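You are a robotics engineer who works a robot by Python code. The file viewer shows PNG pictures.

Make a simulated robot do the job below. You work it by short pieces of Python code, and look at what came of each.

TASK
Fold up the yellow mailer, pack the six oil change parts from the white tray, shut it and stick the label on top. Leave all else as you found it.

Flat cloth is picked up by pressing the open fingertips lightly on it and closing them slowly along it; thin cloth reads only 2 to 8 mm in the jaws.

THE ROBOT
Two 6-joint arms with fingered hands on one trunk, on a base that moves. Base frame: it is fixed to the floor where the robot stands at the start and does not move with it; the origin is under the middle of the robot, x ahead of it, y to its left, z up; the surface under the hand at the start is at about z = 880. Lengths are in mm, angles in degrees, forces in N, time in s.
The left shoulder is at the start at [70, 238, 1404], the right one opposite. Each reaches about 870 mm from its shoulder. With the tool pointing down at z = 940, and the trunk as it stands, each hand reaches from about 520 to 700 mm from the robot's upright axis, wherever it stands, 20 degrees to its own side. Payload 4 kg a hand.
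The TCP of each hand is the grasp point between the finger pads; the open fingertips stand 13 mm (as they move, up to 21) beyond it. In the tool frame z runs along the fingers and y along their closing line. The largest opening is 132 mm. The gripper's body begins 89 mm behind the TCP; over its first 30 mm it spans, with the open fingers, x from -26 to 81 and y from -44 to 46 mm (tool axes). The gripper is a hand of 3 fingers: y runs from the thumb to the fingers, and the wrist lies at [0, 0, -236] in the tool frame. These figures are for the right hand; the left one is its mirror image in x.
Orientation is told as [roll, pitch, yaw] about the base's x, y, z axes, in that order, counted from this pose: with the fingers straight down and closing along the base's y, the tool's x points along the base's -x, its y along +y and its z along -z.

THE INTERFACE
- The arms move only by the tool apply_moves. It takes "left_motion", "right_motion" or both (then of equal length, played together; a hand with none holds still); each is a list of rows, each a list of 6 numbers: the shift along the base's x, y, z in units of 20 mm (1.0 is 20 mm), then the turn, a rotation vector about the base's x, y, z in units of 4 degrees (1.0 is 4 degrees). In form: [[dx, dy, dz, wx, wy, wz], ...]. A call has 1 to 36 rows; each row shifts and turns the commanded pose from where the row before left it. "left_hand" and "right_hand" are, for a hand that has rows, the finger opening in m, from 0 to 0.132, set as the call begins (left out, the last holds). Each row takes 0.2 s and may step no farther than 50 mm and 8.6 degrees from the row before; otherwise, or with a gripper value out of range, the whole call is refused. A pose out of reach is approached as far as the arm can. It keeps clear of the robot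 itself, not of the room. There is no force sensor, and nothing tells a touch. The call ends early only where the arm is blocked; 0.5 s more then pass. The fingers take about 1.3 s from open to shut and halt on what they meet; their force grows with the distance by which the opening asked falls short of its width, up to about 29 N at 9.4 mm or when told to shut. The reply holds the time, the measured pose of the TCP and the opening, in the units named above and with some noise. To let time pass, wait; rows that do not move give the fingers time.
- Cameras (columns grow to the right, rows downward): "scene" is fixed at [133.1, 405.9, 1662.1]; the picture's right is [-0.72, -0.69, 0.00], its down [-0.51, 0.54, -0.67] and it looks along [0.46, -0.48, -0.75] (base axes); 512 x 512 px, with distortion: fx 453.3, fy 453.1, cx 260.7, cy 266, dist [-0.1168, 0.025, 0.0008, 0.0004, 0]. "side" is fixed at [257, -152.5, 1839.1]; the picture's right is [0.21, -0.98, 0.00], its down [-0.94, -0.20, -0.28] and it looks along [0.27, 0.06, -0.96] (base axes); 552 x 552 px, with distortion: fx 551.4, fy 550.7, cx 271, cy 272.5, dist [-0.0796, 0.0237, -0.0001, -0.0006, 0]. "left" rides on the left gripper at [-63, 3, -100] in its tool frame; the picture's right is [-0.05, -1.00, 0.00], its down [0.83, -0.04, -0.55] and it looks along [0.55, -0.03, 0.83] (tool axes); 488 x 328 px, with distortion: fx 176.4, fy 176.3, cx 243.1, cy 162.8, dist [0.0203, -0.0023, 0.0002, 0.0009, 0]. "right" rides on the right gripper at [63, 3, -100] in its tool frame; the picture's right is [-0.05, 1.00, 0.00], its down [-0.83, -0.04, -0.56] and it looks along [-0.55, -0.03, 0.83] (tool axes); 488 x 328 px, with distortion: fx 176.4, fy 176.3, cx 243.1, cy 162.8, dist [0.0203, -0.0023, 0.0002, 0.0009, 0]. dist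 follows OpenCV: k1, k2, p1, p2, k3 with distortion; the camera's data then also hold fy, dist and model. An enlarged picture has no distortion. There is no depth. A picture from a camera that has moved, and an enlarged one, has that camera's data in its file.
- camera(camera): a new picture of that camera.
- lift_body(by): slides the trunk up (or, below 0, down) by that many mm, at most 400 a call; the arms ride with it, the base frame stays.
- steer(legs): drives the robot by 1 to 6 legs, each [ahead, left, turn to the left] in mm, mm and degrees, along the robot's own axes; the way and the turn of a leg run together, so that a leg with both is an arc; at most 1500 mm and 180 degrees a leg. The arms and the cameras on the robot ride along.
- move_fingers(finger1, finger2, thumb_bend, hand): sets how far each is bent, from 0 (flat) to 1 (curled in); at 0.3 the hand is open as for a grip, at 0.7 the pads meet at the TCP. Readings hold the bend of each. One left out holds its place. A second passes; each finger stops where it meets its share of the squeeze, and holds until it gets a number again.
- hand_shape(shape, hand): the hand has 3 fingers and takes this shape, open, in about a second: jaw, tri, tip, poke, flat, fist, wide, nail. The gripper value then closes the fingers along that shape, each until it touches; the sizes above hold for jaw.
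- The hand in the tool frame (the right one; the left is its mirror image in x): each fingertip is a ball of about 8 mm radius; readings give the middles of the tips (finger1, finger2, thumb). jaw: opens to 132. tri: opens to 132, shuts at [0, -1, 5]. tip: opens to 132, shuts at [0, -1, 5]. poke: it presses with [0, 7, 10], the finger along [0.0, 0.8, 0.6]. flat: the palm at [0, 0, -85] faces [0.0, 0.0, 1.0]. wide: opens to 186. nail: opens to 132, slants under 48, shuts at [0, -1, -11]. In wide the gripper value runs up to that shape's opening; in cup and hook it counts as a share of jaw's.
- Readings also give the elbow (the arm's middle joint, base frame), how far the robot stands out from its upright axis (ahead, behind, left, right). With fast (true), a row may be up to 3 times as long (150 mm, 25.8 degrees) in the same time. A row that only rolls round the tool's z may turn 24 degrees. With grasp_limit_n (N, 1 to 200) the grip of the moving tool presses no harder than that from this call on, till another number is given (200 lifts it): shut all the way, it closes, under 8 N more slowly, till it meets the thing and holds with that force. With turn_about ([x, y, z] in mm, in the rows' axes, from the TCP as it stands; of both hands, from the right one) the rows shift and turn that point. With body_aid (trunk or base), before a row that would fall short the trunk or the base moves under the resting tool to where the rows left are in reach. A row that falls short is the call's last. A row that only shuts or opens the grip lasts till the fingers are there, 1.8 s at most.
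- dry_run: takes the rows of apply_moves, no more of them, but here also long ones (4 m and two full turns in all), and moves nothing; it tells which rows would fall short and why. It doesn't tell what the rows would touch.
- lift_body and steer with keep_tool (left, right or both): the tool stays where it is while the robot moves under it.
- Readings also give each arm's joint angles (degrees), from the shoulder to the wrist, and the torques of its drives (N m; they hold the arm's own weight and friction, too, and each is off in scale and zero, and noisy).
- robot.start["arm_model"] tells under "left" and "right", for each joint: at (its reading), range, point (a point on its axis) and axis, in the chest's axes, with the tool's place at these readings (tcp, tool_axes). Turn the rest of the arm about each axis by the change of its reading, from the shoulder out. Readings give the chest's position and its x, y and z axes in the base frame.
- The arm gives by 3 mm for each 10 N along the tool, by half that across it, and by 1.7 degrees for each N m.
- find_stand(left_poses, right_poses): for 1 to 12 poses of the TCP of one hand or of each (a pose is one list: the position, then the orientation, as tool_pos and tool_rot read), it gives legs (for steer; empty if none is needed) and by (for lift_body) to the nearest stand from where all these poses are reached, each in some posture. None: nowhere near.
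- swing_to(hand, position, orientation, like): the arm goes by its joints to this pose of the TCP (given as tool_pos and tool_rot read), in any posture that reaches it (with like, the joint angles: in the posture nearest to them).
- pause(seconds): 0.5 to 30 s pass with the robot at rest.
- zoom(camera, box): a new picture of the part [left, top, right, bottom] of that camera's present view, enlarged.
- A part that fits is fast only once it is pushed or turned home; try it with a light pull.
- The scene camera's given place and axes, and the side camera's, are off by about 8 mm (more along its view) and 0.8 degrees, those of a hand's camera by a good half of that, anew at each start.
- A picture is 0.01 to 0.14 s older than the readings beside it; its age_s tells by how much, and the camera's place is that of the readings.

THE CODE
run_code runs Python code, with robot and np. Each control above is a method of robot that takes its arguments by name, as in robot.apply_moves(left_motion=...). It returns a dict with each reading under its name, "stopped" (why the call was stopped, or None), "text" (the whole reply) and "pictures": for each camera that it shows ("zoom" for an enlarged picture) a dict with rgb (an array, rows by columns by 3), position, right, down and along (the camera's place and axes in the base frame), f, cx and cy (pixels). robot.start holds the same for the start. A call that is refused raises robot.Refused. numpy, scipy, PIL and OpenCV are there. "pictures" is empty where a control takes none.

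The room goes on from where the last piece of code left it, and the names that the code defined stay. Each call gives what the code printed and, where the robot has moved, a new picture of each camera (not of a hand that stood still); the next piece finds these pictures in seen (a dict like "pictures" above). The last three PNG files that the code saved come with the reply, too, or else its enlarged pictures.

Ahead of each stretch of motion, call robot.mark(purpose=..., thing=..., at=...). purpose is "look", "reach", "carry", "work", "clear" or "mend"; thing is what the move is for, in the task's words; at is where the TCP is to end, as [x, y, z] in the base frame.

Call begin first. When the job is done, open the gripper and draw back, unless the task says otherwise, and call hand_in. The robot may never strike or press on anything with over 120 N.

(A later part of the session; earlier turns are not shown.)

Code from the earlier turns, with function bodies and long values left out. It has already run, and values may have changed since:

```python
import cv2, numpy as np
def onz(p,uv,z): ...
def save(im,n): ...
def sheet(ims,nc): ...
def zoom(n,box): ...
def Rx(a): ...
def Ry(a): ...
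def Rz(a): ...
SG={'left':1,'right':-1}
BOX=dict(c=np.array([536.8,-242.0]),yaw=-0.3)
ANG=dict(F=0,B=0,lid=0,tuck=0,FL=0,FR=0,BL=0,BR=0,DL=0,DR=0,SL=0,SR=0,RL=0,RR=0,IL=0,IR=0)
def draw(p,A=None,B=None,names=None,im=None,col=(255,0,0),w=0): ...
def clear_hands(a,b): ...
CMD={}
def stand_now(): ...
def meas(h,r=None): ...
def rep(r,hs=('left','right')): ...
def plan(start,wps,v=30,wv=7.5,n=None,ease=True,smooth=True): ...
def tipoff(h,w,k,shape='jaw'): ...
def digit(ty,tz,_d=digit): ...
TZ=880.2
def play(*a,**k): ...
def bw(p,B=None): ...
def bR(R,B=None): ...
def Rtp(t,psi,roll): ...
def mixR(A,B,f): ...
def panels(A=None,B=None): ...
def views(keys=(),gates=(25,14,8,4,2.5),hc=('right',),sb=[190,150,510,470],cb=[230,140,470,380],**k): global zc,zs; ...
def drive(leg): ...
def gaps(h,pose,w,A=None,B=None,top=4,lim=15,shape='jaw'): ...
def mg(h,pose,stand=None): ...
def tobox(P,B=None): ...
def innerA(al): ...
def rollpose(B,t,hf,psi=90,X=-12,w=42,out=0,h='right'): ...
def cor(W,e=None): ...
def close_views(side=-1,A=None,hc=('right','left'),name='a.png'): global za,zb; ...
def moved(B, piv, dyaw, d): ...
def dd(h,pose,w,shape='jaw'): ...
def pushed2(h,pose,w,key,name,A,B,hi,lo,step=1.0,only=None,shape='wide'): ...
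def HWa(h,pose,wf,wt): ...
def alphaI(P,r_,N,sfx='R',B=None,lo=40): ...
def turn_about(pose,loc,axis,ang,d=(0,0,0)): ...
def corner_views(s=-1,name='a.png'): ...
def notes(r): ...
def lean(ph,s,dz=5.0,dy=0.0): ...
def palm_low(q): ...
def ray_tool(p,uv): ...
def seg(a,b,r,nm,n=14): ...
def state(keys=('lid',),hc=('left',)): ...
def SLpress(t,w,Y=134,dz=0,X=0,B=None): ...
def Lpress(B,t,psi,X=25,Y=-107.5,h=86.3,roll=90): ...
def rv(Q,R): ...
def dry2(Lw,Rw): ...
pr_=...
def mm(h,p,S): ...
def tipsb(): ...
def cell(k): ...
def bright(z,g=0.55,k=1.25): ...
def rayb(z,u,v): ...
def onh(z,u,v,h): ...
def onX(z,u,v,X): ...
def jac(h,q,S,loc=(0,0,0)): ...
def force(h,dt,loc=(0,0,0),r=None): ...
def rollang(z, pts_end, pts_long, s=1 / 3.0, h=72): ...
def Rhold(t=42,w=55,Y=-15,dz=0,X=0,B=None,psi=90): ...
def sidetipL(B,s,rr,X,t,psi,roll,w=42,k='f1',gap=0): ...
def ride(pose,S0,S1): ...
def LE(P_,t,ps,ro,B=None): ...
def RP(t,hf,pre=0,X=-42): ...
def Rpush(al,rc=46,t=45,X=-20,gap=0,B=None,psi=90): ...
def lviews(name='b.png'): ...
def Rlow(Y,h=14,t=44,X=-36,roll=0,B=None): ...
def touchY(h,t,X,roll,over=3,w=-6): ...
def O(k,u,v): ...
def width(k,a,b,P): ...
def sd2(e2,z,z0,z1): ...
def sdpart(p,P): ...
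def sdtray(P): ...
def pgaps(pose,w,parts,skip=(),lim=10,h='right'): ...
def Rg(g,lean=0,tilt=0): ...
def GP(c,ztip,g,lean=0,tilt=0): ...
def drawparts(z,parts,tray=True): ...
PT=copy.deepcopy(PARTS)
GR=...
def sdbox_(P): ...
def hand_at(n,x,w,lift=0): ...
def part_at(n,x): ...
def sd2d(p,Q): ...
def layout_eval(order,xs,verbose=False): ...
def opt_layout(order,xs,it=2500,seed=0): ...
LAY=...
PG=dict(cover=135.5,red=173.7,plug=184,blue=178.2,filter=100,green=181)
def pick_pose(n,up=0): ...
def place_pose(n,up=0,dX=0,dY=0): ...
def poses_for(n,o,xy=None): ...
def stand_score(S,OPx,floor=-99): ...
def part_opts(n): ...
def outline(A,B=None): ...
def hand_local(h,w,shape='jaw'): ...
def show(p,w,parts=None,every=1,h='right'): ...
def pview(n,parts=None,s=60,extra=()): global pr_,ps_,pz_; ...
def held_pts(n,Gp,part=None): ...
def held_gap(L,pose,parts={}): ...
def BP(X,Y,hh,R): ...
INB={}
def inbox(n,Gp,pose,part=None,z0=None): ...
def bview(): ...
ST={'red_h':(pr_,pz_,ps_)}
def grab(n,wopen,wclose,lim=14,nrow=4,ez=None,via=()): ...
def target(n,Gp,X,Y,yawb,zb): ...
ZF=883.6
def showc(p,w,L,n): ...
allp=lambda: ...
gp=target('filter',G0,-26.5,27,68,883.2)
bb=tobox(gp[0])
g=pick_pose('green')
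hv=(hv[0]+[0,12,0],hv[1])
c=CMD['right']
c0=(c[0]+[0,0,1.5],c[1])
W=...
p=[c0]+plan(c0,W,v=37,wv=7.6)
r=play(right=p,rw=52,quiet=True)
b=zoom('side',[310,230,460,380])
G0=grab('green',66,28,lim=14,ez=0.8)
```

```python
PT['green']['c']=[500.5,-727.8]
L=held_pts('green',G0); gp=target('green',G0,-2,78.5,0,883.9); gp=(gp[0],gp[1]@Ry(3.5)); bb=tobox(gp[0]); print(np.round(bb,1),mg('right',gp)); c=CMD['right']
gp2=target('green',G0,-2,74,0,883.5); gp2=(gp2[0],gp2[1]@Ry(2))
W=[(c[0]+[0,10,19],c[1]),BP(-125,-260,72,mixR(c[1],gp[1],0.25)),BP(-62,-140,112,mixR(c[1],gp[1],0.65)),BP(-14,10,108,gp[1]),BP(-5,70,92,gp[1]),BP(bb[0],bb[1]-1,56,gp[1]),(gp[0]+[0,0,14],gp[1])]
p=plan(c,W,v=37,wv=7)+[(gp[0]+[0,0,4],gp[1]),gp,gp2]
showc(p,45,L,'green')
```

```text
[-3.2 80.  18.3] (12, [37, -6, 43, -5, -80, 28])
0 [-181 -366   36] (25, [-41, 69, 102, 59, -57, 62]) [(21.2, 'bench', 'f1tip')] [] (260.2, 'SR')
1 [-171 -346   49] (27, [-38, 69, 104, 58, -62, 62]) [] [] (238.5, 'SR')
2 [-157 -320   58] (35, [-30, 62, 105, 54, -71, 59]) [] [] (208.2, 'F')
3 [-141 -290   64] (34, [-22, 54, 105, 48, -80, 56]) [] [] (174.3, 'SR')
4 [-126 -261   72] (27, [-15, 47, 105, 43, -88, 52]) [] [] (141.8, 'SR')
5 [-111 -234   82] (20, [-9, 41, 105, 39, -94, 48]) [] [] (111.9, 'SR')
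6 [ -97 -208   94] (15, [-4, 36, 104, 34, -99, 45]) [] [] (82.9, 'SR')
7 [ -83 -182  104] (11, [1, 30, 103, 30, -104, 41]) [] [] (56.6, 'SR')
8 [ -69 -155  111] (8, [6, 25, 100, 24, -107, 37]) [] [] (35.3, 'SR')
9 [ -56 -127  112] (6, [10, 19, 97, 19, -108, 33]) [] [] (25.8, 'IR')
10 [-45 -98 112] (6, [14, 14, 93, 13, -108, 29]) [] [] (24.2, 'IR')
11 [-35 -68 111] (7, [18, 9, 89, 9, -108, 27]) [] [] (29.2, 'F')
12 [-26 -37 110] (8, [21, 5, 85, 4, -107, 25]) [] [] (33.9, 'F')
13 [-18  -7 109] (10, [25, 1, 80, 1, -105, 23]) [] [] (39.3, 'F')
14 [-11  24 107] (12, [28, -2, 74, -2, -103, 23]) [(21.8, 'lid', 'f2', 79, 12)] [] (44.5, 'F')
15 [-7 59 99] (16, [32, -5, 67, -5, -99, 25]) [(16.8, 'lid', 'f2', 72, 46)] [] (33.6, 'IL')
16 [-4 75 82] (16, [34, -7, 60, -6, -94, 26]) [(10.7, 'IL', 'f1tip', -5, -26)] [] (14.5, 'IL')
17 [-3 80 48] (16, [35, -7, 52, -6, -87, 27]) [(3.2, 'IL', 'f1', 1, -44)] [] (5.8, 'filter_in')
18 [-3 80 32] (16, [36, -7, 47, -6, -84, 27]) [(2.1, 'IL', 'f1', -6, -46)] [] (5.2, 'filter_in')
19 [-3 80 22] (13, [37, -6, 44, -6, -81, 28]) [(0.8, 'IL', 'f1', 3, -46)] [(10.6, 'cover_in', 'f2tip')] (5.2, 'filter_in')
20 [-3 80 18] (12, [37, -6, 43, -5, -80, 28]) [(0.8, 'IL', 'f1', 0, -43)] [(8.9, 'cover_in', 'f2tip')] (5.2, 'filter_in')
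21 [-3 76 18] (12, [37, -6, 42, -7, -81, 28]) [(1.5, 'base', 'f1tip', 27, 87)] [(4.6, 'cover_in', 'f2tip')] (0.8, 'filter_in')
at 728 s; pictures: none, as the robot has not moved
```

```python
gp=target('green',G0,-2,77.3,0,885.2); gp=(gp[0],gp[1]@Ry(6.5)); bb=tobox(gp[0])
gp2=target('green',G0,-2,73.8,0,883.4); gp2=(gp2[0],gp2[1]@Ry(2.5))
W=[(c[0]+[0,10,19],c[1]),BP(-125,-260,72,mixR(c[1],gp[1],0.25)),BP(-62,-140,112,mixR(c[1],gp[1],0.65)),BP(-14,10,108,gp[1]),BP(-5,68,92,gp[1]),BP(bb[0],bb[1]-1.5,56,gp[1]),(gp[0]+[0,0,14],gp[1])]
p=plan(c,W,v=37,wv=7)+[(gp[0]+[0,0,4],gp[1]),gp,gp2]
showc(p[-7:],45,L,'green')
robot.mark(purpose='carry',thing='bolts (green box)',at=[float(v) for v in gp2[0]])
r=play(right=p,quiet=True); rep(r,('right',)); print(r['right_fingertips'])
inbox('green',G0,meas('right'),z0=ZF); bview()
```

```text
0 [-7 56 99] (16, [30, -4, 69, -1, -99, 25]) [(16.9, 'lid', 'f2', 71, 41)] [] (36.1, 'IL')
1 [-4 72 83] (17, [32, -5, 63, -2, -94, 25]) [(13.1, 'IL', 'f1tip', -7, -26)] [] (16.0, 'IL')
2 [-3 78 49] (17, [33, -5, 55, -2, -87, 26]) [(5.5, 'IL', 'f1', 7, -43)] [] (5.1, 'filter_in')
3 [-3 79 34] (17, [34, -5, 51, -2, -84, 26]) [(4.7, 'IL', 'f1', 23, -43)] [] (4.0, 'filter_in')
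4 [-3 79 24] (16, [35, -5, 48, -2, -82, 26]) [(4.4, 'IL', 'f1', 1, -46)] [(10.1, 'cover_in', 'f2tip')] (4.0, 'filter_in')
5 [-3 79 20] (15, [35, -5, 47, -2, -81, 26]) [(3.0, 'base', 'f2tip', 27, 67)] [(8.3, 'cover_in', 'f2tip')] (4.0, 'filter_in')
6 [-3 75 18] (12, [37, -6, 43, -6, -81, 28]) [(1.5, 'base', 'f1tip', 27, 87)] [(4.4, 'cover_in', 'f2tip')] (0.6, 'filter_in')
t 732.6 stopped None stand [ -51.7 -562.2   48.    48.2]
right [ 473.3 -242.   898.9] w 44.5 q [ 36  -7  44  -6 -81  28]  err [-1.37  3.51  0.9 ] rot [0.31 0.04 0.04]
[[11.8, 30.6, 4.4], [-13.1, 31.0, 5.1], [-0.2, -30.2, 3.6]]
bottom z 884.2
at 733 s; pictures: scene, right, side, a.png
```

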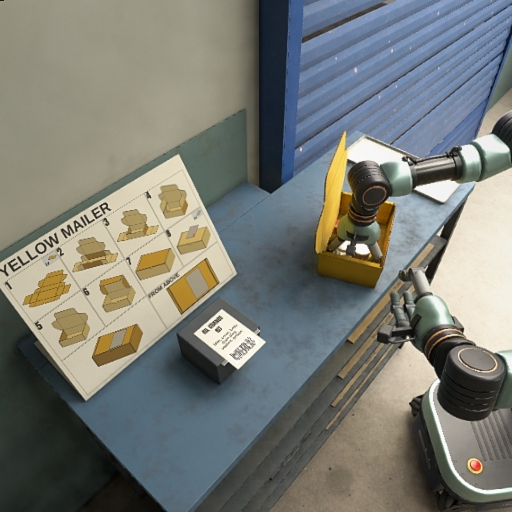

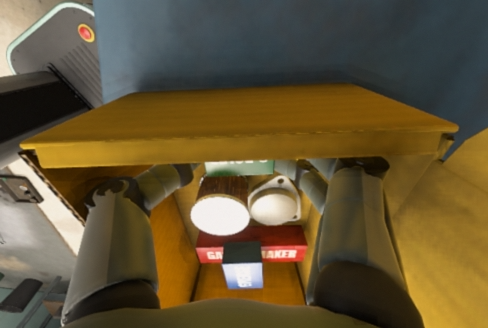

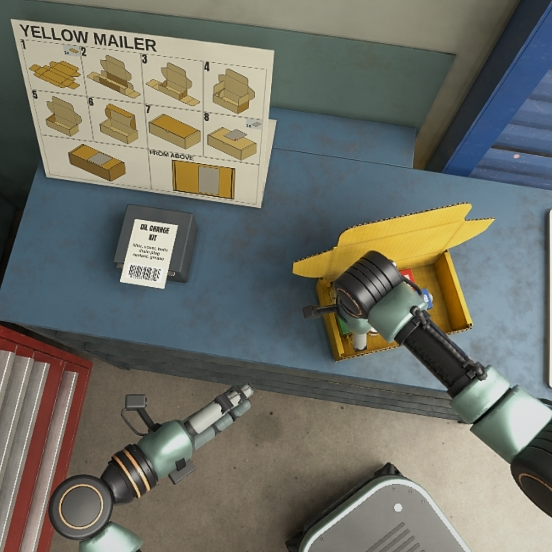

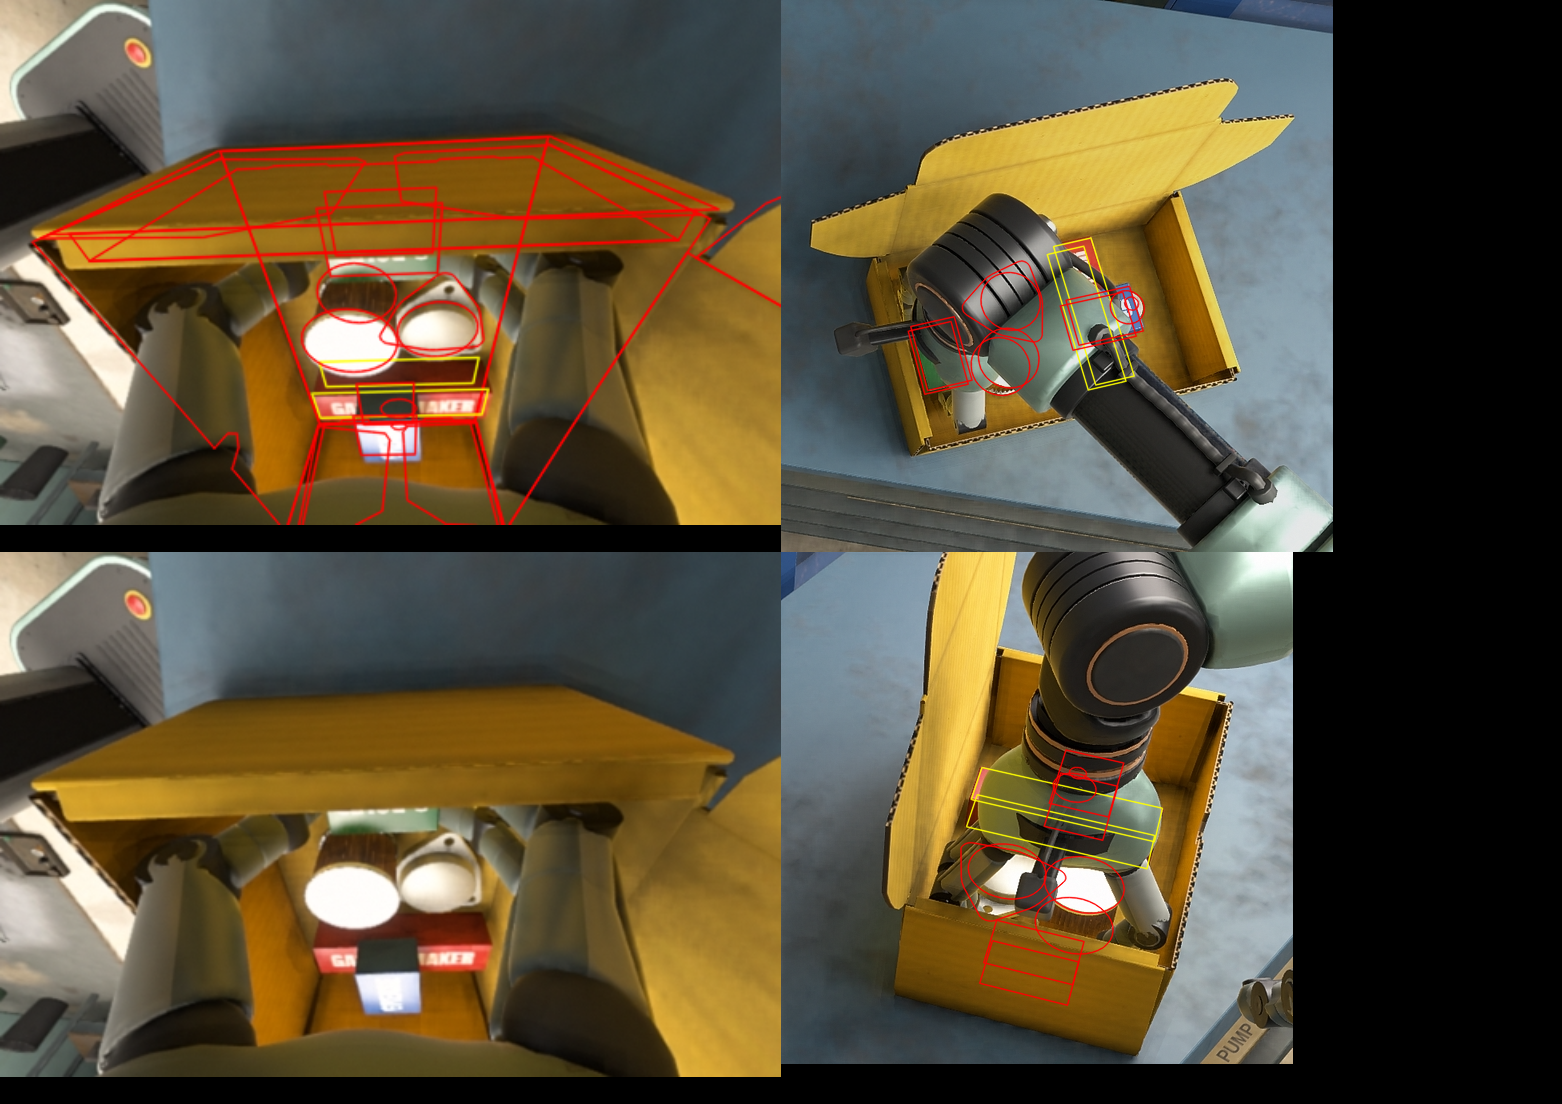

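```python
for w in (0,10,25,50): print(w,np.round(digit(w/2+8.5,4.8),1).tolist())
def lidA(th,**k): return {**ANG,'lid':th-(ANG['B']-90),**k}
def ppt(name,u,v,A,w=0):
    Rp,o,_=panels(A,BOX)[name]; return o+Rp@[u,v,w]
RV=Rtp(0,0,0); print(np.round(RV,2))
def Tpose(phi,th,a,beta=25,Y=-50,u=50,dz=0):
    P=ppt('tuck',u,Y,lidA(th,tuck=phi)); R=bR(Ry(-a)@Rx(beta)@RV); return (P-R@[0,0,4.3]+[0,0,-dz],R)
def Fpose(h,phi,th,psi=30,t=55,s=20,v=88,bias=0,w=0):
    sg=1 if h=='left' else -1; nm='DL' if sg>0 else 'DR'; A=lidA(th,**{nm:phi})
    R=bR(Rtp(t,-sg*psi,0)); e=bR(np.eye(3))@[np.cos(np.radians(psi)),-sg*np.sin(np.radians(psi)),0]; m=bR(np.eye(3))@[np.sin(np.radians(psi)),sg*np.cos(np.radians(psi)),0]
    if phi<90-psi: C=ppt(nm,59.5,-sg*v,A)+s*e+10*m
    else: C=ppt(nm,59.5-s,-sg*v,A,-10)
    C=C-sg*bias*bR(np.eye(3))[:,1]
    return (C-R@tipoff(h,w,'f2'),R)
for phi,th,a in ((0,-3.7,15),(30,0,55),(60,-6,72),(90,-12,85),(130,-12,98)):
    q=Tpose(phi,th,a); print('T',phi,np.round(tobox(q[0])),np.round(tobox(q[0]-236*q[1][:,2])),'cam',np.round(tobox(q[0]+q[1]@[68,0,-106])),gaps('right',q,2.5,lidA(th,tuck=phi),top=3))
for h in ('left','right'):
  for phi,th in ((0,-6),(30,3),(59,4),(61,4),(100,4),(100,30),(100,55)):
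    q=Fpose(h,phi,th); print(h,phi,th,np.round(tobox(q[0])),np.round(tobox(q[0]-236*q[1][:,2])),gaps(h,q,0,lidA(th,tuck=68,DL=phi,DR=phi),top=3))
```

```text
0 [[33.0, -100.0], [34.2, -42.7], [25.5, -12.5], [8.5, 4.8]]
10 [[33.0, -100.0], [38.1, -42.9], [30.7, -12.4], [13.5, 4.8]]
25 [[33.0, -100.0], [43.3, -43.6], [37.8, -12.7], [21.0, 4.8]]
50 [[33.0, -100.0], [50.6, -45.5], [48.7, -14.1], [33.5, 4.8]]
[[ 0. -1.  0.]
 [-1.  0.  0.]
 [ 0.  0. -1.]]
T 0 [ 79. -52. 252.] [  23. -152.  459.] cam [  61. -158.  317.] [(-2.6, 'tuck', 'f1tip', 41, -60)]
T 30 [ 40. -52. 244.] [-135. -152.  367.] cam [ -15. -158.  283.] [(-3.6, 'tuck', 'f1tip', 40, -60)]
T 60 [ 37. -52. 229.] [-166. -152.  295.] cam [ -27. -158.  250.] [(-2.5, 'tuck', 'f1tip', 41, -60)]
T 90 [ 42. -52. 207.] [-171. -152.  225.] cam [ -25. -158.  213.] [(-1.1, 'tuck', 'f1tip', 43, -60)]
T 130 [ 47. -52. 172.] [-165. -152.  142.] cam [ -20. -158.  163.] [(-2.5, 'tuck', 'f2tip', 57, -38)]
left 0 -6 [106. 171. 167.] [-61. 267. 303.] [(-0.7, 'DL', 'f2', 70, -84)]
left 30 3 [ 63. 163. 166.] [-105.  259.  301.] [(-0.8, 'DL', 'f2', 68, -83)]
left 59 4 [ 40. 142. 164.] [-127.  238.  299.] [(-0.8, 'DL', 'f2', 63, -83)]
left 61 4 [ 39. 140. 165.] [-128.  237.  301.] [(-0.4, 'DL', 'f2', 63, -85)]
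left 100 4 [ 28. 115. 165.] [-139.  212.  300.] [(0.0, 'DL', 'f2tip', 39, -88), (9.1, 'tuck', 'th', 29, 115)]
left 100 30 [ -4. 115. 136.] [-172.  212.  271.] [(0.0, 'DL', 'f2tip', 39, -88), (4.9, 'lid', 'th', 115, 113), (9.6, 'tuck', 'th', 13, 118)]
left 100 55 [-21. 115.  97.] [-188.  212.  232.] [(-0.4, 'DL', 'th', 1, -100), (-0.3, 'lid', 'th', 100, 113), (1.5, 'RL', 'f2', -3, 48)]
right 0 -6 [ 106. -171.  167.] [ -61. -267.  303.] [(-0.7, 'DR', 'f2', 70, 84)]
right 30 3 [  63. -163.  166.] [-105. -259.  301.] [(-0.8, 'DR', 'f2', 68, 83)]
right 59 4 [  40. -142.  164.] [-127. -238.  299.] [(-0.8, 'DR', 'f2', 63, 83)]
right 61 4 [  39. -140.  165.] [-128. -237.  301.] [(-0.4, 'DR', 'f2', 63, 85)]
right 100 4 [  28. -115.  165.] [-139. -212.  300.] [(0.0, 'DR', 'f2tip', 39, 88), (9.1, 'tuck', 'th', 29, -115)]
right 100 30 [  -4. -115.  136.] [-172. -212.  271.] [(0.1, 'DR', 'f2tip', 39, 88), (4.9, 'lid', 'th', 115, -113), (9.6, 'tuck', 'th', 13, -118)]
right 100 55 [ -21. -115.   97.] [-188. -212.  232.] [(-0.4, 'DR', 'th', 1, 100), (-0.3, 'lid', 'th', 100, -113), (1.5, 'RR', 'f2', -3, -48)]
at 733 s; pictures: none, as the robot has not moved
```

```python
def Cpose(X,hh,a=41,beta=22,Y=-35,w=30):
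    R=bR(Ry(-a)@Rx(beta)@RV); return (bw([X,Y,hh])-R@((tipoff('right',w,'f1')+tipoff('right',w,'f2'))/2),R)
def Hpose(dz=0,X=-38,t=42,psi=35):
    R=bR(Rtp(t,-psi,0)); return (bw([X,110.5,72+8.2-dz])-R@tipoff('left',0,'f2'),R)
TPS=[Tpose(0,-3.7,15),(Tpose(0,-3.7,15)[0]+[0,0,30],Tpose(0,-3.7,15)[1]),Tpose(30,0,55),Tpose(60,-6,72),Tpose(90,-12,85),Tpose(130,-12,98)]
RP=TPS+[Fpose('right',*x) for x in ((0,-6),(60,4),(100,4),(100,52))]+[Cpose(-75,145,25),Cpose(-66,96),Cpose(-60,82,30)]
LP=[Hpose()]+[Fpose('left',*x) for x in ((0,-6),(60,4),(100,4),(100,52))]
out=[]
for x in range(-140,-19,20):
  for y in range(-640,-459,20):
    for hd in (15,20,25,30,35):
      for tr in (-100,-60,-20,20,49):
        S=(x,y,hd,tr); m=99
        for h,PP in (('right',RP),('left',LP)):
            for q in PP:
                m=min(m,mm(h,q,S))
                if m<0: break
            if m<0: break
        if m>=0: out.append((round(m,1),S))
out.sort(reverse=True); print(len(out)); print(out[:25]); print([o for o in out if o[1][3]==49][:8])
if out:
    S2=out[0][1]
    for h,PP in (('right',RP),('left',LP)):
        for q in PP: print(h,np.round(tobox(q[0])).astype(int),mg(h,q,S2))
```

```text
0
[]
[]
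at 733 s; pictures: none, as the robot has not moved
```

```python
for S in ((-52,-575,25,49),(-100,-580,25,-40),(-60,-540,30,0)):
    print(S)
    for h,PP in (('right',RP),('left',LP)):
        for q in PP: print('  ',h,np.round(tobox(q[0])).astype(int),np.round(tobox(q[0]-236*q[1][:,2])).astype(int),mg(h,q,S))
```

```text
(-52, -575, 25, 49)
   right [ 79 -52 252] [  23 -152  459] (-2, [51, -9, 56, 17, -89, -175])
   right [ 79 -52 282] [  23 -152  489] (0, [53, -10, 58, 17, -93, -173])
   right [ 40 -52 244] [-135 -152  367] (-17, [15, -16, 96, 15, -60, 162])
   right [ 37 -52 229] [-166 -152  295] (-14, [7, -15, 93, 31, -37, 140])
   right [ 42 -52 207] [-171 -152  225] (-8, [6, -12, 81, 71, -23, 97])
   right [ 47 -52 172] [-165 -152  142] (-1, [12, -10, 58, 131, -33, 33])
   right [ 106 -171  167] [ -61 -267  303] (26, [27, 4, 68, 37, -50, 137])
   right [  40 -141  165] [-128 -237  301] (21, [14, 0, 87, 30, -54, 143])
   right [  28 -115  165] [-139 -212  300] (11, [12, -4, 89, 26, -54, 143])
   right [ -20 -115  102] [-187 -212  237] (13, [3, -4, 89, 30, -46, 136])
   right [-56 -37 159] [-148 -125  357] (-29, [12, -21, 96, 2, -84, 175])
   right [-51 -37 115] [-195 -125  280] (-27, [2, -20, 95, 7, -59, 164])
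   right [-42 -37  98] [-151 -125  287] (-21, [10, -18, 87, 6, -68, 172])
   left [-29 119  89] [-158  209  265] (11, [8, -5, 88, 21, -62, 140])
   left [106 171 167] [-61 267 303] (26, [27, 4, 69, 37, -50, 138])
   left [ 40 141 165] [-128  237  301] (21, [14, 0, 87, 30, -54, 143])
   left [ 28 115 165] [-139  212  300] (11, [12, -4, 90, 26, -54, 143])
   left [-20 115 102] [-187  212  237] (12, [3, -4, 89, 30, -46, 137])
(-100, -580, 25, -40)
   right [ 79 -52 252] [  23 -152  459] (-2, [70, -7, 36, 21, -89, -175])
   right [ 79 -52 282] [  23 -152  489] (-1, [72, -7, 37, 21, -91, -173])
   right [ 40 -52 244] [-135 -152  367] (-1, [29, -12, 93, 15, -70, 169])
   right [ 37 -52 229] [-166 -152  295] (-7, [18, -12, 95, 24, -48, 153])
   right [ 42 -52 207] [-171 -152  225] (-5, [15, -11, 87, 46, -30, 126])
   right [ 47 -52 172] [-165 -152  142] (0, [16, -9, 70, 107, -25, 62])
   right [ 106 -171  167] [ -61 -267  303] (28, [38, 5, 66, 36, -58, 142])
   right [  40 -141  165] [-128 -237  301] (23, [25, 2, 87, 30, -64, 149])
   right [  28 -115  165] [-139 -212  300] (21, [23, -2, 90, 25, -65, 149])
   right [ -20 -115  102] [-187 -212  237] (18, [12, -2, 94, 27, -59, 146])
   right [-56 -37 159] [-148 -125  357] (-15, [26, -17, 95, 5, -95, -179])
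   right [-51 -37 115] [-195 -125  280] (-24, [13, -19, 99, 6, -72, 169])
   right [-42 -37  98] [-151 -125  287] (-14, [21, -16, 89, 7, -81, 176])
   left [-29 119  89] [-158  209  265] (5, [18, -7, 90, 16, -74, 146])
   left [106 171 167] [-61 267 303] (24, [38, 2, 67, 31, -58, 144])
   left [ 40 141 165] [-128  237  301] (20, [25, -3, 87, 24, -64, 149])
   left [ 28 115 165] [-139  212  300] (9, [23, -7, 90, 20, -65, 149])
   left [-20 115 102] [-187  212  237] (4, [12, -7, 94, 22, -58, 145])
(-60, -540, 30, 0)
   right [ 79 -52 252] [  23 -152  459] (1, [48, 1, 72, 25, -101, -170])
   right [ 79 -52 282] [  23 -152  489] (3, [50, 1, 73, 25, -104, -169])
   right [ 40 -52 244] [-135 -152  367] (-1, [14, -2, 109, 21, -68, 174])
   right [ 37 -52 229] [-166 -152  295] (14, [4, -3, 107, 29, -43, 157])
   right [ 42 -52 207] [-171 -152  225] (17, [1, -2, 98, 55, -24, 126])
   right [ 47 -52 172] [-165 -152  142] (18, [3, -2, 80, 122, -24, 53])
   right [ 106 -171  167] [ -61 -267  303] (24, [22, 17, 83, 43, -56, 148])
   right [  40 -141  165] [-128 -237  301] (17, [10, 15, 100, 37, -58, 155])
   right [  28 -115  165] [-139 -212  300] (16, [8, 10, 103, 32, -60, 155])
   right [ -20 -115  102] [-187 -212  237] (21, [-2, 10, 103, 34, -51, 150])
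   right [-56 -37 159] [-148 -125  357] (-4, [12, -9, 110, 11, -95, -177])
   right [-51 -37 115] [-195 -125  280] (0, [-1, -10, 110, 12, -69, 172])
   right [-42 -37  98] [-151 -125  287] (-6, [7, -8, 102, 13, -79, 179])
   left [-29 119  89] [-158  209  265] (-22, [10, -18, 92, 10, -70, 137])
   left [106 171 167] [-61 267 303] (12, [30, -7, 72, 26, -57, 141])
   left [ 40 141 165] [-128  237  301] (-9, [17, -13, 90, 19, -62, 142])
   left [ 28 115 165] [-139  212  300] (-22, [15, -18, 92, 15, -62, 141])
   left [-20 115 102] [-187  212  237] (-20, [4, -17, 94, 19, -55, 134])
at 733 s; pictures: none, as the robot has not moved
```

```python
def Rt(a,beta,dl): return bR(Ry(-a)@Rx(beta)@RV@Rx(dl))
print(np.round(tobox(bw([0,0,0])+Rt(0,45,20)[:,2]*100),1))
def Tpose(phi,th,lead=0,dl=-15,beta=45,Y=-58,u=46,dz=0):
    P=ppt('tuck',u,Y,lidA(th,tuck=phi)); R=Rt(phi+th+lead,beta,dl); return (P-R@[0,0,4.3]+[0,0,-dz],R)
def Cpose(X,hh,a=41,beta=45,Y=-30,w=30):
    R=Rt(a,beta,0); return (bw([X,Y,hh])-R@((tipoff('right',w,'f1')+tipoff('right',w,'f2'))/2),R)
def Hpose(dz=0,X=-38,t=48,psi=50):
    R=bR(Rtp(t,-psi,0)); return (bw([X,110.5,72+8.2-dz])-R@tipoff('left',0,'f2'),R)
for dl in (-15,15): q=Tpose(0,-3.7,0,dl); print(dl,np.round(tobox(q[0]-236*q[1][:,2])))
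```

```text
[ 34.2  66.4 -66.4]
-15 [ 152. -222.  404.]
15 [  28. -222.  412.]
at 733 s; pictures: none, as the robot has not moved
```

```python
TK=[(0,-3.7,0,15),(25,0,12,12),(50,-4,10,3),(90,-10,0,-5),(130,-10,-8,-15)]
TPS=[Tpose(*k) for k in TK]; TPS.insert(1,(TPS[0][0]-38*TPS[0][1][:,2],TPS[0][1]))
RP=TPS+[Fpose('right',*x,psi=33) for x in ((0,-6),(60,4),(100,4),(100,52))]+[Cpose(-75,145,25),Cpose(-66,96),Cpose(-60,82,30)]
LP=[Hpose()]+[Fpose('left',*x,psi=33) for x in ((0,-6),(60,4),(100,4),(100,52))]
out=[]
for x in range(-160,-19,20):
  for y in range(-660,-499,20):
    for hd in (19,22,25,28,31):
      for tr in (-130,-100,-60,-20,20,49):
        S=(x,y,hd,tr); m=99
        for h,PP in (('right',RP),('left',LP)):
            for q in PP:
                m=min(m,mm(h,q,S))
                if m<0: break
            if m<0: break
        if m>=0: out.append((round(m,1),S))
out.sort(reverse=True); print(len(out)); print(out[:25]); print([o for o in out if o[1][3]==49][:8])
S2=out[0][1] if out else (-80,-590,25,-40)
for h,PP in (('right',RP),('left',LP)):
    for q in PP: print(h,np.round(tobox(q[0])).astype(int),np.round(tobox(q[0]-236*q[1][:,2])).astype(int),mg(h,q,S2))
```

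```text
24
[(2.8, (-20, -500, 19, 49)), (2.7, (-20, -540, 22, 49)), (2.4, (-40, -520, 22, 49)), (2.4, (-40, -540, 22, 49)), (2.1, (-20, -520, 22, 49)), (1.7, (-40, -520, 19, 20)), (1.4, (-20, -520, 19, 49)), (1.1, (-40, -500, 19, 20)), (1.1, (-60, -560, 25, 49)), (1.0, (-40, -580, 25, 49)), (0.9, (-20, -500, 19, 20)), (0.9, (-60, -580, 25, 49)), (0.8, (-60, -540, 25, 49)), (0.6, (-40, -560, 25, 49)), (0.6, (-60, -500, 19, 20)), (0.5, (-20, -560, 25, 49)), (0.4, (-40, -500, 19, 49)), (0.4, (-40, -560, 22, 49)), (0.4, (-60, -520, 19, 20)), (0.3, (-40, -520, 19, 49)), (0.3, (-60, -560, 22, 20)), (0.2, (-40, -540, 25, 49)), (0.1, (-60, -600, 25, 49)), (0.0, (-60, -540, 19, 20))]
[(2.8, (-20, -500, 19, 49)), (2.7, (-20, -540, 22, 49)), (2.4, (-40, -520, 22, 49)), (2.4, (-40, -540, 22, 49)), (2.1, (-20, -520, 22, 49)), (1.4, (-20, -520, 19, 49)), (1.1, (-60, -560, 25, 49)), (1.0, (-40, -580, 25, 49))]
right [ 78 -61 248] [  28 -222  412] (2, [41, -3, 66, 42, -93, -169])
right [ 70 -87 274] [  20 -248  439] (5, [41, 0, 70, 45, -97, -167])
right [ 46 -61 242] [ -91 -224  343] (10, [16, -2, 92, 52, -70, 161])
right [ 41 -61 232] [-104 -228  315] (20, [13, -1, 91, 58, -64, 143])
right [ 42 -61 206] [-118 -227  255] (21, [9, 0, 85, 72, -54, 111])
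right [ 47 -61 174] [-125 -222  170] (20, [11, -1, 68, 100, -50, 58])
right [ 107 -169  167] [ -55 -274  303] (27, [22, 5, 75, 44, -57, 130])
right [  40 -140  165] [-122 -246  301] (25, [9, 3, 93, 39, -60, 135])
right [  29 -115  165] [-133 -220  300] (19, [7, -2, 96, 35, -61, 135])
right [ -19 -115  102] [-181 -220  237] (22, [-2, -1, 95, 40, -53, 127])
right [-55 -33 158] [-126 -200  309] (4, [8, -5, 96, 42, -87, 168])
right [-50 -33 114] [-160 -200  240] (12, [1, -4, 91, 50, -69, 147])
right [-41 -33  97] [-125 -200  241] (11, [8, -4, 84, 46, -75, 155])
left [-27 117  90] [-140  251  248] (23, [-4, 0, 98, 36, -61, 128])
left [107 169 167] [-55 274 303] (25, [11, 6, 90, 33, -53, 147])
left [ 40 140 165] [-122  246  301] (22, [0, 0, 104, 26, -55, 148])
left [ 29 115 165] [-133  220  300] (8, [-1, -6, 105, 22, -56, 146])
left [-19 115 102] [-181  220  237] (6, [-10, -7, 103, 26, -46, 138])
at 733 s; pictures: none, as the robot has not moved
```

```python
for S in ((-60,-575,25,49),(-45,-565,24,0),(-45,-565,24,-50)):
  print(S)
  for beta in (45,55,65,75):
    for dl,lead in ((15,0),(25,0),(20,8)):
        q=Tpose(0,-3.7,lead,dl,beta,Y=-66); q2=(q[0]-38*q[1][:,2],q[1]); e=Tpose(130,-10,-8,-15,beta,Y=-66)
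        print('  ',beta,dl,lead,mg('right',q,S),mg('right',q2,S),'end',mg('right',e,S))
```

```text
(-60, -575, 25, 49)
   45 15 0 (0, [51, 0, 47, 43, -83, -171]) (3, [50, 2, 54, 45, -89, -168]) end (22, [20, 0, 55, 107, -45, 52])
   45 25 0 (5, [41, -2, 64, 39, -78, -166]) (9, [39, 1, 72, 42, -84, -163]) end (22, [20, 0, 55, 107, -45, 52])
   45 20 8 (0, [40, -1, 64, 42, -77, -172]) (2, [38, 2, 72, 44, -82, -169]) end (22, [20, 0, 55, 107, -45, 52])
   55 15 0 (-3, [51, 2, 43, 55, -80, -175]) (0, [49, 5, 50, 57, -85, -172]) end (16, [26, 2, 48, 102, -55, 53])
   55 25 0 (3, [40, 1, 61, 52, -74, -168]) (7, [37, 5, 69, 54, -79, -165]) end (16, [26, 2, 48, 102, -55, 53])
   55 20 8 (-4, [40, 2, 59, 56, -74, -177]) (-1, [37, 6, 67, 58, -78, -173]) end (16, [26, 2, 48, 102, -55, 53])
   65 15 0 (-6, [51, 4, 34, 68, -78, 178]) (-5, [48, 8, 42, 69, -82, -178]) end (7, [35, 4, 36, 97, -65, 51])
   65 25 0 (0, [39, 3, 56, 65, -71, -172]) (3, [36, 7, 64, 67, -74, -169]) end (7, [35, 4, 36, 97, -65, 51])
   65 20 8 (-4, [41, 4, 51, 69, -71, 177]) (-7, [38, 8, 59, 71, -75, -180]) end (7, [35, 4, 36, 97, -65, 51])
   75 15 0 (0, [60, 5, 11, 81, -77, 163]) (0, [51, 9, 29, 81, -81, 173]) end (-3, [50, 5, 11, 93, -74, 41])
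   75 25 0 (-6, [39, 4, 49, 78, -68, -178]) (-2, [35, 8, 57, 80, -71, -175]) end (-3, [50, 5, 11, 93, -74, 41])
   75 20 8 (4, [43, 5, 40, 83, -71, 168]) (0, [40, 9, 48, 84, -74, 171]) end (-3, [50, 5, 11, 93, -74, 41])
(-45, -565, 24, 0)
   45 15 0 (7, [49, -1, 59, 42, -91, -165]) (9, [49, 2, 64, 45, -96, -162]) end (18, [14, -1, 72, 94, -44, 68])
   45 25 0 (11, [41, -3, 74, 38, -86, -161]) (14, [40, 0, 80, 41, -91, -158]) end (18, [14, -1, 72, 94, -44, 68])
   45 20 8 (5, [40, -2, 74, 40, -84, -167]) (8, [39, 1, 80, 44, -89, -164]) end (18, [14, -1, 72, 94, -44, 68])
   55 15 0 (5, [48, 2, 57, 54, -87, -166]) (8, [47, 5, 62, 57, -91, -164]) end (24, [19, 2, 67, 92, -54, 69])
   55 25 0 (11, [39, 0, 72, 50, -81, -161]) (14, [37, 4, 78, 53, -85, -158]) end (24, [19, 2, 67, 92, -54, 69])
   55 20 8 (3, [39, 1, 70, 53, -80, -169]) (6, [37, 5, 76, 57, -83, -166]) end (24, [19, 2, 67, 92, -54, 69])
   65 15 0 (2, [46, 4, 53, 66, -84, -170]) (4, [45, 8, 57, 69, -87, -167]) end (27, [26, 4, 59, 90, -64, 67])
   65 25 0 (9, [37, 3, 69, 62, -76, -163]) (12, [35, 7, 75, 65, -79, -160]) end (27, [26, 4, 59, 90, -64, 67])
   65 20 8 (0, [38, 3, 65, 66, -76, -173]) (1, [36, 8, 71, 70, -79, -170]) end (27, [26, 4, 59, 90, -64, 67])
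   75 15 0 (-2, [46, 5, 47, 77, -81, -175]) (0, [44, 9, 51, 80, -84, -173]) end (15, [35, 5, 47, 88, -74, 63])
   75 25 0 (5, [36, 4, 64, 74, -72, -167]) (7, [33, 9, 70, 77, -74, -164]) end (15, [35, 5, 47, 88, -74, 63])
   75 20 8 (-7, [38, 5, 58, 79, -74, -179]) (-4, [36, 9, 63, 82, -76, -177]) end (15, [35, 5, 47, 88, -74, 63])
(-45, -565, 24, -50)
   45 15 0 (11, [53, -1, 63, 43, -96, -160]) (14, [53, 2, 66, 46, -100, -158]) end (18, [13, -1, 82, 84, -44, 82])
   45 25 0 (15, [44, -3, 77, 38, -91, -156]) (18, [44, 0, 82, 41, -96, -153]) end (18, [13, -1, 82, 84, -44, 82])
   45 20 8 (9, [43, -2, 77, 40, -90, -162]) (12, [43, 1, 83, 44, -94, -159]) end (18, [13, -1, 82, 84, -44, 82])
   55 15 0 (11, [50, 2, 61, 54, -92, -161]) (13, [50, 5, 65, 57, -95, -158]) end (25, [19, 2, 77, 86, -54, 80])
   55 25 0 (16, [42, 0, 76, 49, -86, -155]) (19, [41, 4, 81, 53, -89, -152]) end (25, [19, 2, 77, 86, -54, 80])
   55 20 8 (9, [42, 1, 75, 53, -84, -163]) (12, [41, 5, 80, 57, -88, -160]) end (25, [19, 2, 77, 86, -54, 80])
   65 15 0 (9, [48, 4, 59, 65, -87, -163]) (11, [47, 8, 63, 69, -90, -161]) end (27, [25, 4, 69, 86, -65, 78])
   65 25 0 (15, [39, 3, 74, 60, -80, -156]) (18, [38, 7, 79, 64, -82, -153]) end (27, [25, 4, 69, 86, -65, 78])
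   65 20 8 (6, [40, 4, 71, 65, -80, -166]) (8, [39, 8, 75, 69, -82, -163]) end (27, [25, 4, 69, 86, -65, 78])
   75 15 0 (5, [46, 5, 55, 76, -83, -166]) (7, [45, 9, 58, 80, -86, -165]) end (28, [33, 6, 59, 85, -75, 74])
   75 25 0 (13, [37, 4, 71, 72, -74, -159]) (15, [35, 9, 76, 76, -76, -157]) end (28, [33, 6, 59, 85, -75, 74])
   75 20 8 (1, [39, 5, 65, 77, -76, -171]) (3, [37, 10, 70, 81, -78, -169]) end (28, [33, 6, 59, 85, -75, 74])
at 733 s; pictures: none, as the robot has not moved
```

```python
RV=Rtp(0,0,180)
def Tpose(phi,th,lead=0,dl=-15,beta=40,Y=-55,u=47,dz=0):
    P=ppt('tuck',u,Y,lidA(th,tuck=phi)); R=Rt(phi+th+lead,beta,-dl); return (P-R@[0,0,4.3]+[0,0,-dz],R)
WF=96
def Fpose(h,phi,th,psi=32,t=60,s=20,v=86,bias=0,w=WF):
    sg=1 if h=='left' else -1; nm='DL' if sg>0 else 'DR'; A=lidA(th,**{nm:phi}); E=bR(np.eye(3))
    R=bR(Rtp(t,-sg*psi,180)); e=E@[np.cos(np.radians(psi)),-sg*np.sin(np.radians(psi)),0]; m=E@[np.sin(np.radians(psi)),sg*np.cos(np.radians(psi)),0]
    if phi<90-psi: C=ppt(nm,59.5,-sg*v,A)+s*e+10.3*m
    else: C=ppt(nm,59.5-s,-sg*v,A,-10)
    C=C-sg*bias*E[:,1]
    return (C-R@tipoff(h,w,'th'),R)
def Cpose(X,hh,a=41,beta=40,Y=-25,w=30):
    R=Rt(a,beta,0); return (bw([X,Y,hh])-R@tipoff('right',w,'th'),R)
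def Hpose(dz=0,X=-34,t=48,psi=45):
    R=bR(Rtp(t,-psi,180)); return (bw([X,107,72+8.7-dz])-R@tipoff('left',0,'th'),R)
print(np.round(digit(WF/2+8.5,4.8),1).tolist())
for k in TK:
    q=Tpose(*k); print('T',k,np.round(tobox(q[0]-236*q[1][:,2])),gaps('right',q,2.5,lidA(k[1],tuck=k[0]),top=4,lim=30))
for phi,th in ((0,-6),(30,3),(57,4),(100,4),(100,20),(100,40),(100,55)):
    q=Fpose('left',phi,th); print(phi,th,np.round(tobox(q[0])),np.round(tobox(q[0]-236*q[1][:,2])),gaps('left',q,WF,lidA(th,tuck=68,DL=phi,DR=phi),top=4,lim=30),clear_hands(('left',*q,WF),('right',*Fpose('right',phi,th),WF)))
print('hold',gaps('left',Hpose(),0,lidA(-10,tuck=130),top=4,lim=40),clear_hands(('left',*Hpose(),0),('right',*Tpose(*TK[-1]),2)))
TPS=[Tpose(*k) for k in TK]; TPS.insert(1,(TPS[0][0]-38*TPS[0][1][:,2],TPS[0][1]))
RP=TPS+[Fpose('right',*x) for x in ((0,-6),(60,4),(100,4),(100,52))]+[Cpose(-75,145,25),Cpose(-66,96),Cpose(-60,82,30)]
LP=[Hpose()]+[Fpose('left',*x) for x in ((0,-6),(60,4),(100,4),(100,52))]
out=[]
for x in range(-160,-19,20):
  for y in range(-660,-499,20):
    for hd in (19,22,25,28,31):
      for tr in (-130,-100,-60,-20,20,49):
        S=(x,y,hd,tr); m=99
        for h,PP in (('right',RP),('left',LP)):
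            for q in PP:
                m=min(m,mm(h,q,S))
                if m<0: break
            if m<0: break
        if m>=0: out.append((round(m,1),S))
out.sort(reverse=True); print(len(out)); print(out[:20]); print([o for o in out if o[1][3]==49][:8])
S2=out[0][1] if out else (-80,-590,25,-40)
for h,PP in (('right',RP),('left',LP)):
    for q in PP: print(h,np.round(tobox(q[0])).astype(int),np.round(tobox(q[0]-236*q[1][:,2])).astype(int),mg(h,q,S2))
```

```text
[[33.0, -100.0], [59.2, -49.1], [64.6, -18.1], [56.5, 4.8]]
T (0, -3.7, 0, 15) [  29. -204.  427.] [(-0.8, 'tuck', 'thtip', 44, -53)]
T (25, 0, 12, 12) [-100. -206.  355.] [(-2.5, 'tuck', 'f1tip', 57, -46)]
T (50, -4, 10, 3) [-116. -209.  324.] [(-1.8, 'tuck', 'f1tip', 56, -45)]
T (90, -10, 0, -5) [-133. -209.  258.] [(-0.4, 'tuck', 'f2tip', 38, -63), (29.5, 'lid', 'f2tip', 138, -63)]
T (130, -10, -8, -15) [-138. -204.  165.] [(-2.3, 'tuck', 'f2tip', 35, -62), (22.4, 'lid', 'thtip', 90, -56)]
0 -6 [120. 147. 207.] [-53. 256. 325.] [(-0.6, 'DL', 'th', 70, -90)] ('f1tip-f1tip', 222.6)
30 3 [ 77. 139. 206.] [-97. 248. 324.] [(-0.5, 'DL', 'th', 67, -90)] ('f1tip-f1tip', 206.7)
57 4 [ 55. 120. 204.] [-118.  229.  322.] [(-0.5, 'DL', 'th', 63, -90)] ('f1tip-f1tip', 168.5)
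100 4 [ 42.  93. 204.] [-131.  201.  322.] [(0.1, 'DL', 'thtip', 39, -86)] ('f1tip-f1tip', 113.3)
100 20 [ 21.  93. 188.] [-152.  201.  306.] [(0.0, 'DL', 'thtip', 39, -86)] ('f1tip-f1tip', 113.3)
100 40 [  2.  93. 161.] [-171.  201.  279.] [(0.1, 'DL', 'thtip', 39, -85), (26.2, 'tuck', 'th', 54, 133), (28.8, 'IL', 'thtip', -38, 18), (28.8, 'RL', 'thtip', 9, 18)] ('f1tip-f1tip', 113.3)
100 55 [ -5.  93. 137.] [-179.  201.  255.] [(0.1, 'DL', 'thtip', 39, -86), (5.1, 'IL', 'thtip', -14, 25), (5.1, 'RL', 'thtip', 8, 25), (7.1, 'SL', 'thtip', 84, 25)] ('f1tip-f1tip', 113.3)
hold [(-0.4, 'RL', 'thtip', 0, 39), (-0.3, 'SL', 'thtip', 79, 39), (-0.2, 'IL', 'thtip', -9, 33), (1.1, 'FL', 'thtip', 35, 75)] ('f1-cam', 146.4)
39
[(5.2, (-100, -640, 31, -100)), (4.8, (-100, -640, 31, -130)), (4.6, (-100, -640, 31, -60)), (4.4, (-60, -620, 31, 49)), (4.3, (-80, -580, 25, 49)), (3.7, (-80, -600, 28, 49)), (3.7, (-80, -640, 31, 49)), (3.1, (-60, -620, 31, 20)), (2.9, (-80, -580, 25, 20)), (2.9, (-80, -620, 31, 49)), (2.8, (-100, -640, 31, -20)), (2.4, (-80, -600, 28, 20)), (2.4, (-80, -640, 31, 20)), (2.0, (-80, -560, 22, 49)), (1.9, (-60, -600, 28, 49)), (1.9, (-100, -620, 28, -60)), (1.7, (-100, -580, 25, 20)), (1.6, (-100, -620, 31, 49)), (1.6, (-100, -620, 28, -20)), (1.5, (-60, -540, 22, 49))]
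[(4.4, (-60, -620, 31, 49)), (4.3, (-80, -580, 25, 49)), (3.7, (-80, -600, 28, 49)), (3.7, (-80, -640, 31, 49)), (2.9, (-80, -620, 31, 49)), (2.0, (-80, -560, 22, 49)), (1.9, (-60, -600, 28, 49)), (1.6, (-100, -620, 31, 49))]
right [ 78 -58 249] [  29 -204  427] (5, [75, 0, 31, 37, -87, 17])
right [ 70 -81 278] [  21 -228  456] (9, [73, 2, 39, 38, -93, 19])
right [ 46 -58 244] [-100 -206  355] (21, [39, -1, 86, 34, -74, 3])
right [ 40 -58 233] [-116 -209  324] (21, [34, -1, 89, 37, -67, -11])
right [ 41 -58 206] [-133 -209  258] (21, [26, -2, 89, 45, -51, -36])
right [ 46 -58 173] [-138 -204  165] (20, [22, -2, 78, 76, -33, -88])
right [ 120 -147  207] [ -53 -256  325] (28, [44, 6, 71, 32, -62, -29])
right [  53 -118  205] [-120 -226  323] (24, [33, 2, 91, 26, -68, -23])
right [ 42 -93 204] [-131 -201  322] (20, [31, -3, 93, 21, -69, -23])
right [ -4 -93 142] [-178 -201  260] (13, [19, -4, 100, 21, -64, -26])
right [-55 -28 158] [-132 -180  322] (15, [32, -7, 92, 31, -94, 9])
right [-51 -28 114] [-169 -180  251] (5, [20, -8, 96, 30, -76, -6])
right [-41 -28  97] [-132 -180  254] (13, [27, -6, 87, 31, -82, 0])
left [-33 106  90] [-157  230  248] (19, [30, -4, 82, 32, -79, -47])
left [120 147 207] [-53 256 325] (18, [56, -1, 50, 37, -58, -43])
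left [ 53 118 205] [-120  226  323] (18, [41, -5, 77, 30, -68, -35])
left [ 42  93 204] [-131  201  322] (14, [39, -8, 80, 26, -68, -34])
left [ -4  93 142] [-178  201  260] (6, [26, -9, 89, 27, -66, -37])
at 733 s; pictures: none, as the robot has not moved
```

```python
TK=[(0,-3.7,0,20),(25,0,12,14),(50,-4,10,4),(90,-10,0,-5),(130,-10,-8,-15)]
TPS=[Tpose(*k,beta=45) for k in TK]; TPS.insert(1,(TPS[0][0]-38*TPS[0][1][:,2],TPS[0][1]))
FK=[(0,-6,32),(60,4,36),(100,4,44),(100,52,46)]
RP=TPS+[Fpose('right',*x) for x in FK]+[Cpose(-75,145,25,50),Cpose(-66,96,41,50),Cpose(-60,82,30,50)]
LP=[Hpose(psi=52)]+[Fpose('left',*x) for x in FK]
out=[]
for x in range(-100,-19,10):
  for y in range(-630,-519,10):
    for hd in (22,25,28,31):
      for tr in (-20,20,49):
        S=(x,y,hd,tr); m=99
        for h,PP in (('right',RP),('left',LP)):
            for q in PP:
                m=min(m,mm(h,q,S))
                if m<4: break
            if m<4: break
        if m>=4: out.append((round(m,1),S))
out.sort(reverse=True); print(len(out)); print(out[:12]); o49=[o for o in out if o[1][3]==49]; print(o49[:12])
S2=o49[0][1]
for h,PP in (('right',RP),('left',LP)):
    for q in PP: print(h,np.round(tobox(q[0])).astype(int),np.round(tobox(q[0]-236*q[1][:,2])).astype(int),mg(h,q,S2))
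```

```text
648
[(17.4, (-60, -620, 31, 49)), (17.3, (-80, -600, 28, 20)), (17.2, (-70, -620, 31, 20)), (17.2, (-80, -600, 28, 49)), (17.1, (-60, -620, 31, 20)), (17.1, (-80, -600, 28, -20)), (17.1, (-80, -630, 31, -20)), (16.9, (-70, -620, 31, -20)), (16.9, (-90, -610, 28, -20)), (16.7, (-70, -570, 25, 49)), (16.7, (-90, -580, 25, -20)), (16.5, (-60, -620, 31, -20))]
[(17.4, (-60, -620, 31, 49)), (17.2, (-80, -600, 28, 49)), (16.7, (-70, -570, 25, 49)), (16.4, (-70, -600, 28, 49)), (16.0, (-40, -610, 31, 49)), (15.8, (-50, -590, 28, 49)), (15.7, (-50, -620, 31, 49)), (15.7, (-80, -550, 22, 49)), (15.5, (-60, -590, 28, 49)), (15.5, (-80, -580, 25, 49)), (15.4, (-50, -610, 31, 49)), (15.3, (-30, -580, 28, 49))]
right [ 78 -58 249] [   8 -215  410] (23, [45, 1, 58, 41, -79, 16])
right [ 67 -83 275] [  -4 -240  436] (26, [43, 4, 66, 43, -84, 19])
right [ 46 -58 243] [ -97 -220  338] (23, [21, 0, 84, 48, -57, -13])
right [ 41 -58 233] [-107 -225  312] (23, [19, 1, 82, 55, -52, -33])
right [ 41 -58 206] [-119 -224  255] (23, [16, 1, 76, 70, -42, -66])
right [ 47 -58 173] [-126 -219  170] (22, [19, 0, 56, 110, -40, -130])
right [ 120 -147  207] [ -53 -256  325] (28, [29, 5, 69, 38, -47, -40])
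right [  52 -117  205] [-113 -237  323] (25, [18, 3, 86, 36, -52, -38])
right [ 39 -89 204] [-108 -231  322] (24, [19, 2, 84, 42, -57, -46])
right [ -8 -88 142] [-150 -235  260] (24, [10, 2, 85, 47, -52, -55])
right [-55 -29 158] [-119 -209  295] (18, [17, -2, 82, 48, -75, -8])
right [-50 -29 114] [-150 -209  228] (17, [11, -2, 78, 55, -59, -31])
right [-41 -29  96] [-117 -209  228] (19, [18, -1, 69, 53, -64, -23])
left [-33 105  90] [-141  244  248] (21, [22, -1, 66, 42, -65, -68])
left [120 147 207] [-53 256 325] (17, [41, -1, 49, 46, -47, -56])
left [ 52 117 205] [-113  237  323] (20, [27, -3, 72, 41, -56, -52])
left [ 39  89 204] [-108  231  322] (19, [28, -3, 71, 45, -61, -59])
left [ -8  88 142] [-150  235  260] (18, [20, -2, 72, 50, -58, -67])
at 733 s; pictures: none, as the robot has not moved
```

```python
S2=(-65,-590,27.5,48.5); S0=stand_now()
c=CMD['right']; sn=(c[0]-5.5*bR(np.eye(3))[:,1],c[1]); b=tobox(sn[0])
W=[BP(b[0],b[1]+4,50,c[1]),BP(-8,76,92,c[1]),BP(-26,78,122,c[1])]
p=[(sn[0]+[0,0,1],sn[1])]+plan(sn,W,v=30,wv=7)
show(p,55,INB)
e=p[-1]; o=[]
for f in np.linspace(0,1,9):
    S=tuple(np.array(S0)+(np.array(S2)-np.array(S0))*f); q=ride(e,S0,S); ql=ride(meas('left'),S0,S)
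    o.append((gaps('right',q,55,top=1,lim=999)[0][:3],gaps('left',ql,23,top=1,lim=999)[0][:3])); print(np.round(tobox(q[0])),np.round(tobox(ql[0])),o[-1])
assert min(min(a[0],b_[0]) for a,b_ in o)>15
robot.mark(purpose='carry',thing='bolts (green box)',at=[float(v) for v in sn[0]])
r=play(right=[sn],quiet=True); rep(r,('right',))
robot.mark(purpose='clear',thing='bolts (green box)',at=[float(v) for v in e[0]])
r=play(right=p,rw=55,quiet=True); rep(r,('right',))
robot.mark(purpose='reach',thing='mailer lid',at=[float(v) for v in ride(e,S0,S2)[0]])
s=stand_now(); t=S2[2]-s[2]; d=Rz(-t/2)@Rz(-s[2])@np.array([S2[0]-s[0],S2[1]-s[1],0])/np.sinc(t/360)
r=drive([float(d[0]),float(d[1]),float(t)])
for h in SG: CMD[h]=meas(h)
views(('lid','F','B','DL','DR','tuck'),hc=('left',),sb=[280,180,510,390],cb=[280,120,430,300])
b=zoom('side',[310,230,480,380]); save(sheet([b['rgb'],zoom('scene',[330,115,480,230])['rgb']],2),'b.png')
```

```text
0 [ 477 -250  899] (14, [36, -6, 45, -6, -82, 27]) [(2.4, 'base', 'f1tip', 32, 81)] [(0.8, 'cover', 'f2tip'), (1.3, 'green', 'f1tip')]
1 [ 477 -249  909] (16, [36, -6, 47, -6, -84, 27]) [(5.9, 'lid', 'f2', 3, 60)] [(2.1, 'green', 'f1tip'), (9.8, 'cover', 'f2tip')]
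2 [ 475 -247  931] (16, [35, -7, 53, -7, -88, 27]) [(7.8, 'lid', 'f2', 25, 63)] [(15.4, 'filter', 'thtip'), (18.1, 'green', 'f1tip')]
3 [ 473 -247  953] (15, [34, -7, 58, -7, -93, 27]) [(9.9, 'IL', 'f1tip', 3, -30)] []
4 [ 470 -247  974] (13, [33, -8, 63, -8, -97, 26]) [(15.6, 'IL', 'f1tip', -17, -27)] []
5 [ 460 -250  993] (9, [32, -9, 69, -9, -101, 26]) [(27.3, 'lid', 'f2', 86, 66)] []
6 [ 453 -253 1002] (6, [31, -10, 72, -10, -104, 26]) [(35.2, 'lid', 'f2', 95, 67)] []
[-26.  78. 122.] [-104.  281.  212.] ((35.2, 'lid', 'f2'), (190.7, 'bench', 'f1'))
[-27.  49. 122.] [-95. 256. 212.] ((35.3, 'lid', 'f1'), (179.8, 'DL', 'f1tip'))
[-28.  20. 122.] [-87. 230. 212.] ((36.6, 'lid', 'f1'), (160.2, 'DL', 'f1tip'))
[-31.  -9. 122.] [-81. 203. 212.] ((39.2, 'lid', 'f1'), (142.7, 'SL', 'f2tip'))
[-35. -37. 122.] [-76. 176. 212.] ((38.5, 'F', 'thtip'), (128.1, 'SL', 'f2tip'))
[-41. -66. 122.] [-71. 149. 212.] ((38.4, 'F', 'thtip'), (116.0, 'SL', 'f2'))
[-47. -95. 122.] [-68. 121. 212.] ((37.0, 'RR', 'f2tip'), (105.4, 'RL', 'f1'))
[ -55. -123.  122.] [-66.  94. 212.] ((37.5, 'RR', 'f1tip'), (100.4, 'RL', 'f1'))
[ -64. -152.  122.] [-65.  66. 212.] ((50.9, 'F', 'thtip'), (89.5, 'DL', 'cam'))
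t 733.2 stopped None stand [ -51.7 -562.2   48.    48.2]
right [ 475.9 -248.   899.3] w 44.5 q [ 36  -6  46  -6 -82  27]  err [-1.1  2.5  1.3] rot [ 0.36 -0.05 -0.06]
t 735.7 stopped None stand [ -51.7 -562.2   48.    48. ]
right [ 454.3 -253.5 1003.6] w 54.7 q [  30  -10   74  -10 -104   25]  err [ 1.44 -0.74  1.4 ] rot [0.32 0.26 0.04]
t 737.4 stopped None stand [ -67.3 -588.6   27.8   47.7]
left [ 421.2 -279.4 1092.2] w 23.7 q [ 29   4  65  72 -92  93]  err [ 3.35 -1.28  1.  ] rot [ 0.05 -0.09 -0.2 ]
right [ 515.4 -476.1 1003.5] w 54.7 q [  30  -10   74  -10 -104   25]  err [ 2.33 -3.69  1.3 ] rot [ 0.19  0.12 -0.16]
box [ 510.48 -311.62   25.58] {'lid': (-5.3, 9), 'F': (81.1, 44), 'B': (90.7, 0), 'DL': (-1.3, 90), 'DR': (1.6, 90), 'tuck': (1.7, 145)} n 541 rms 0.91
at 737 s; pictures: scene, right, left, side, a.png, b.png
```

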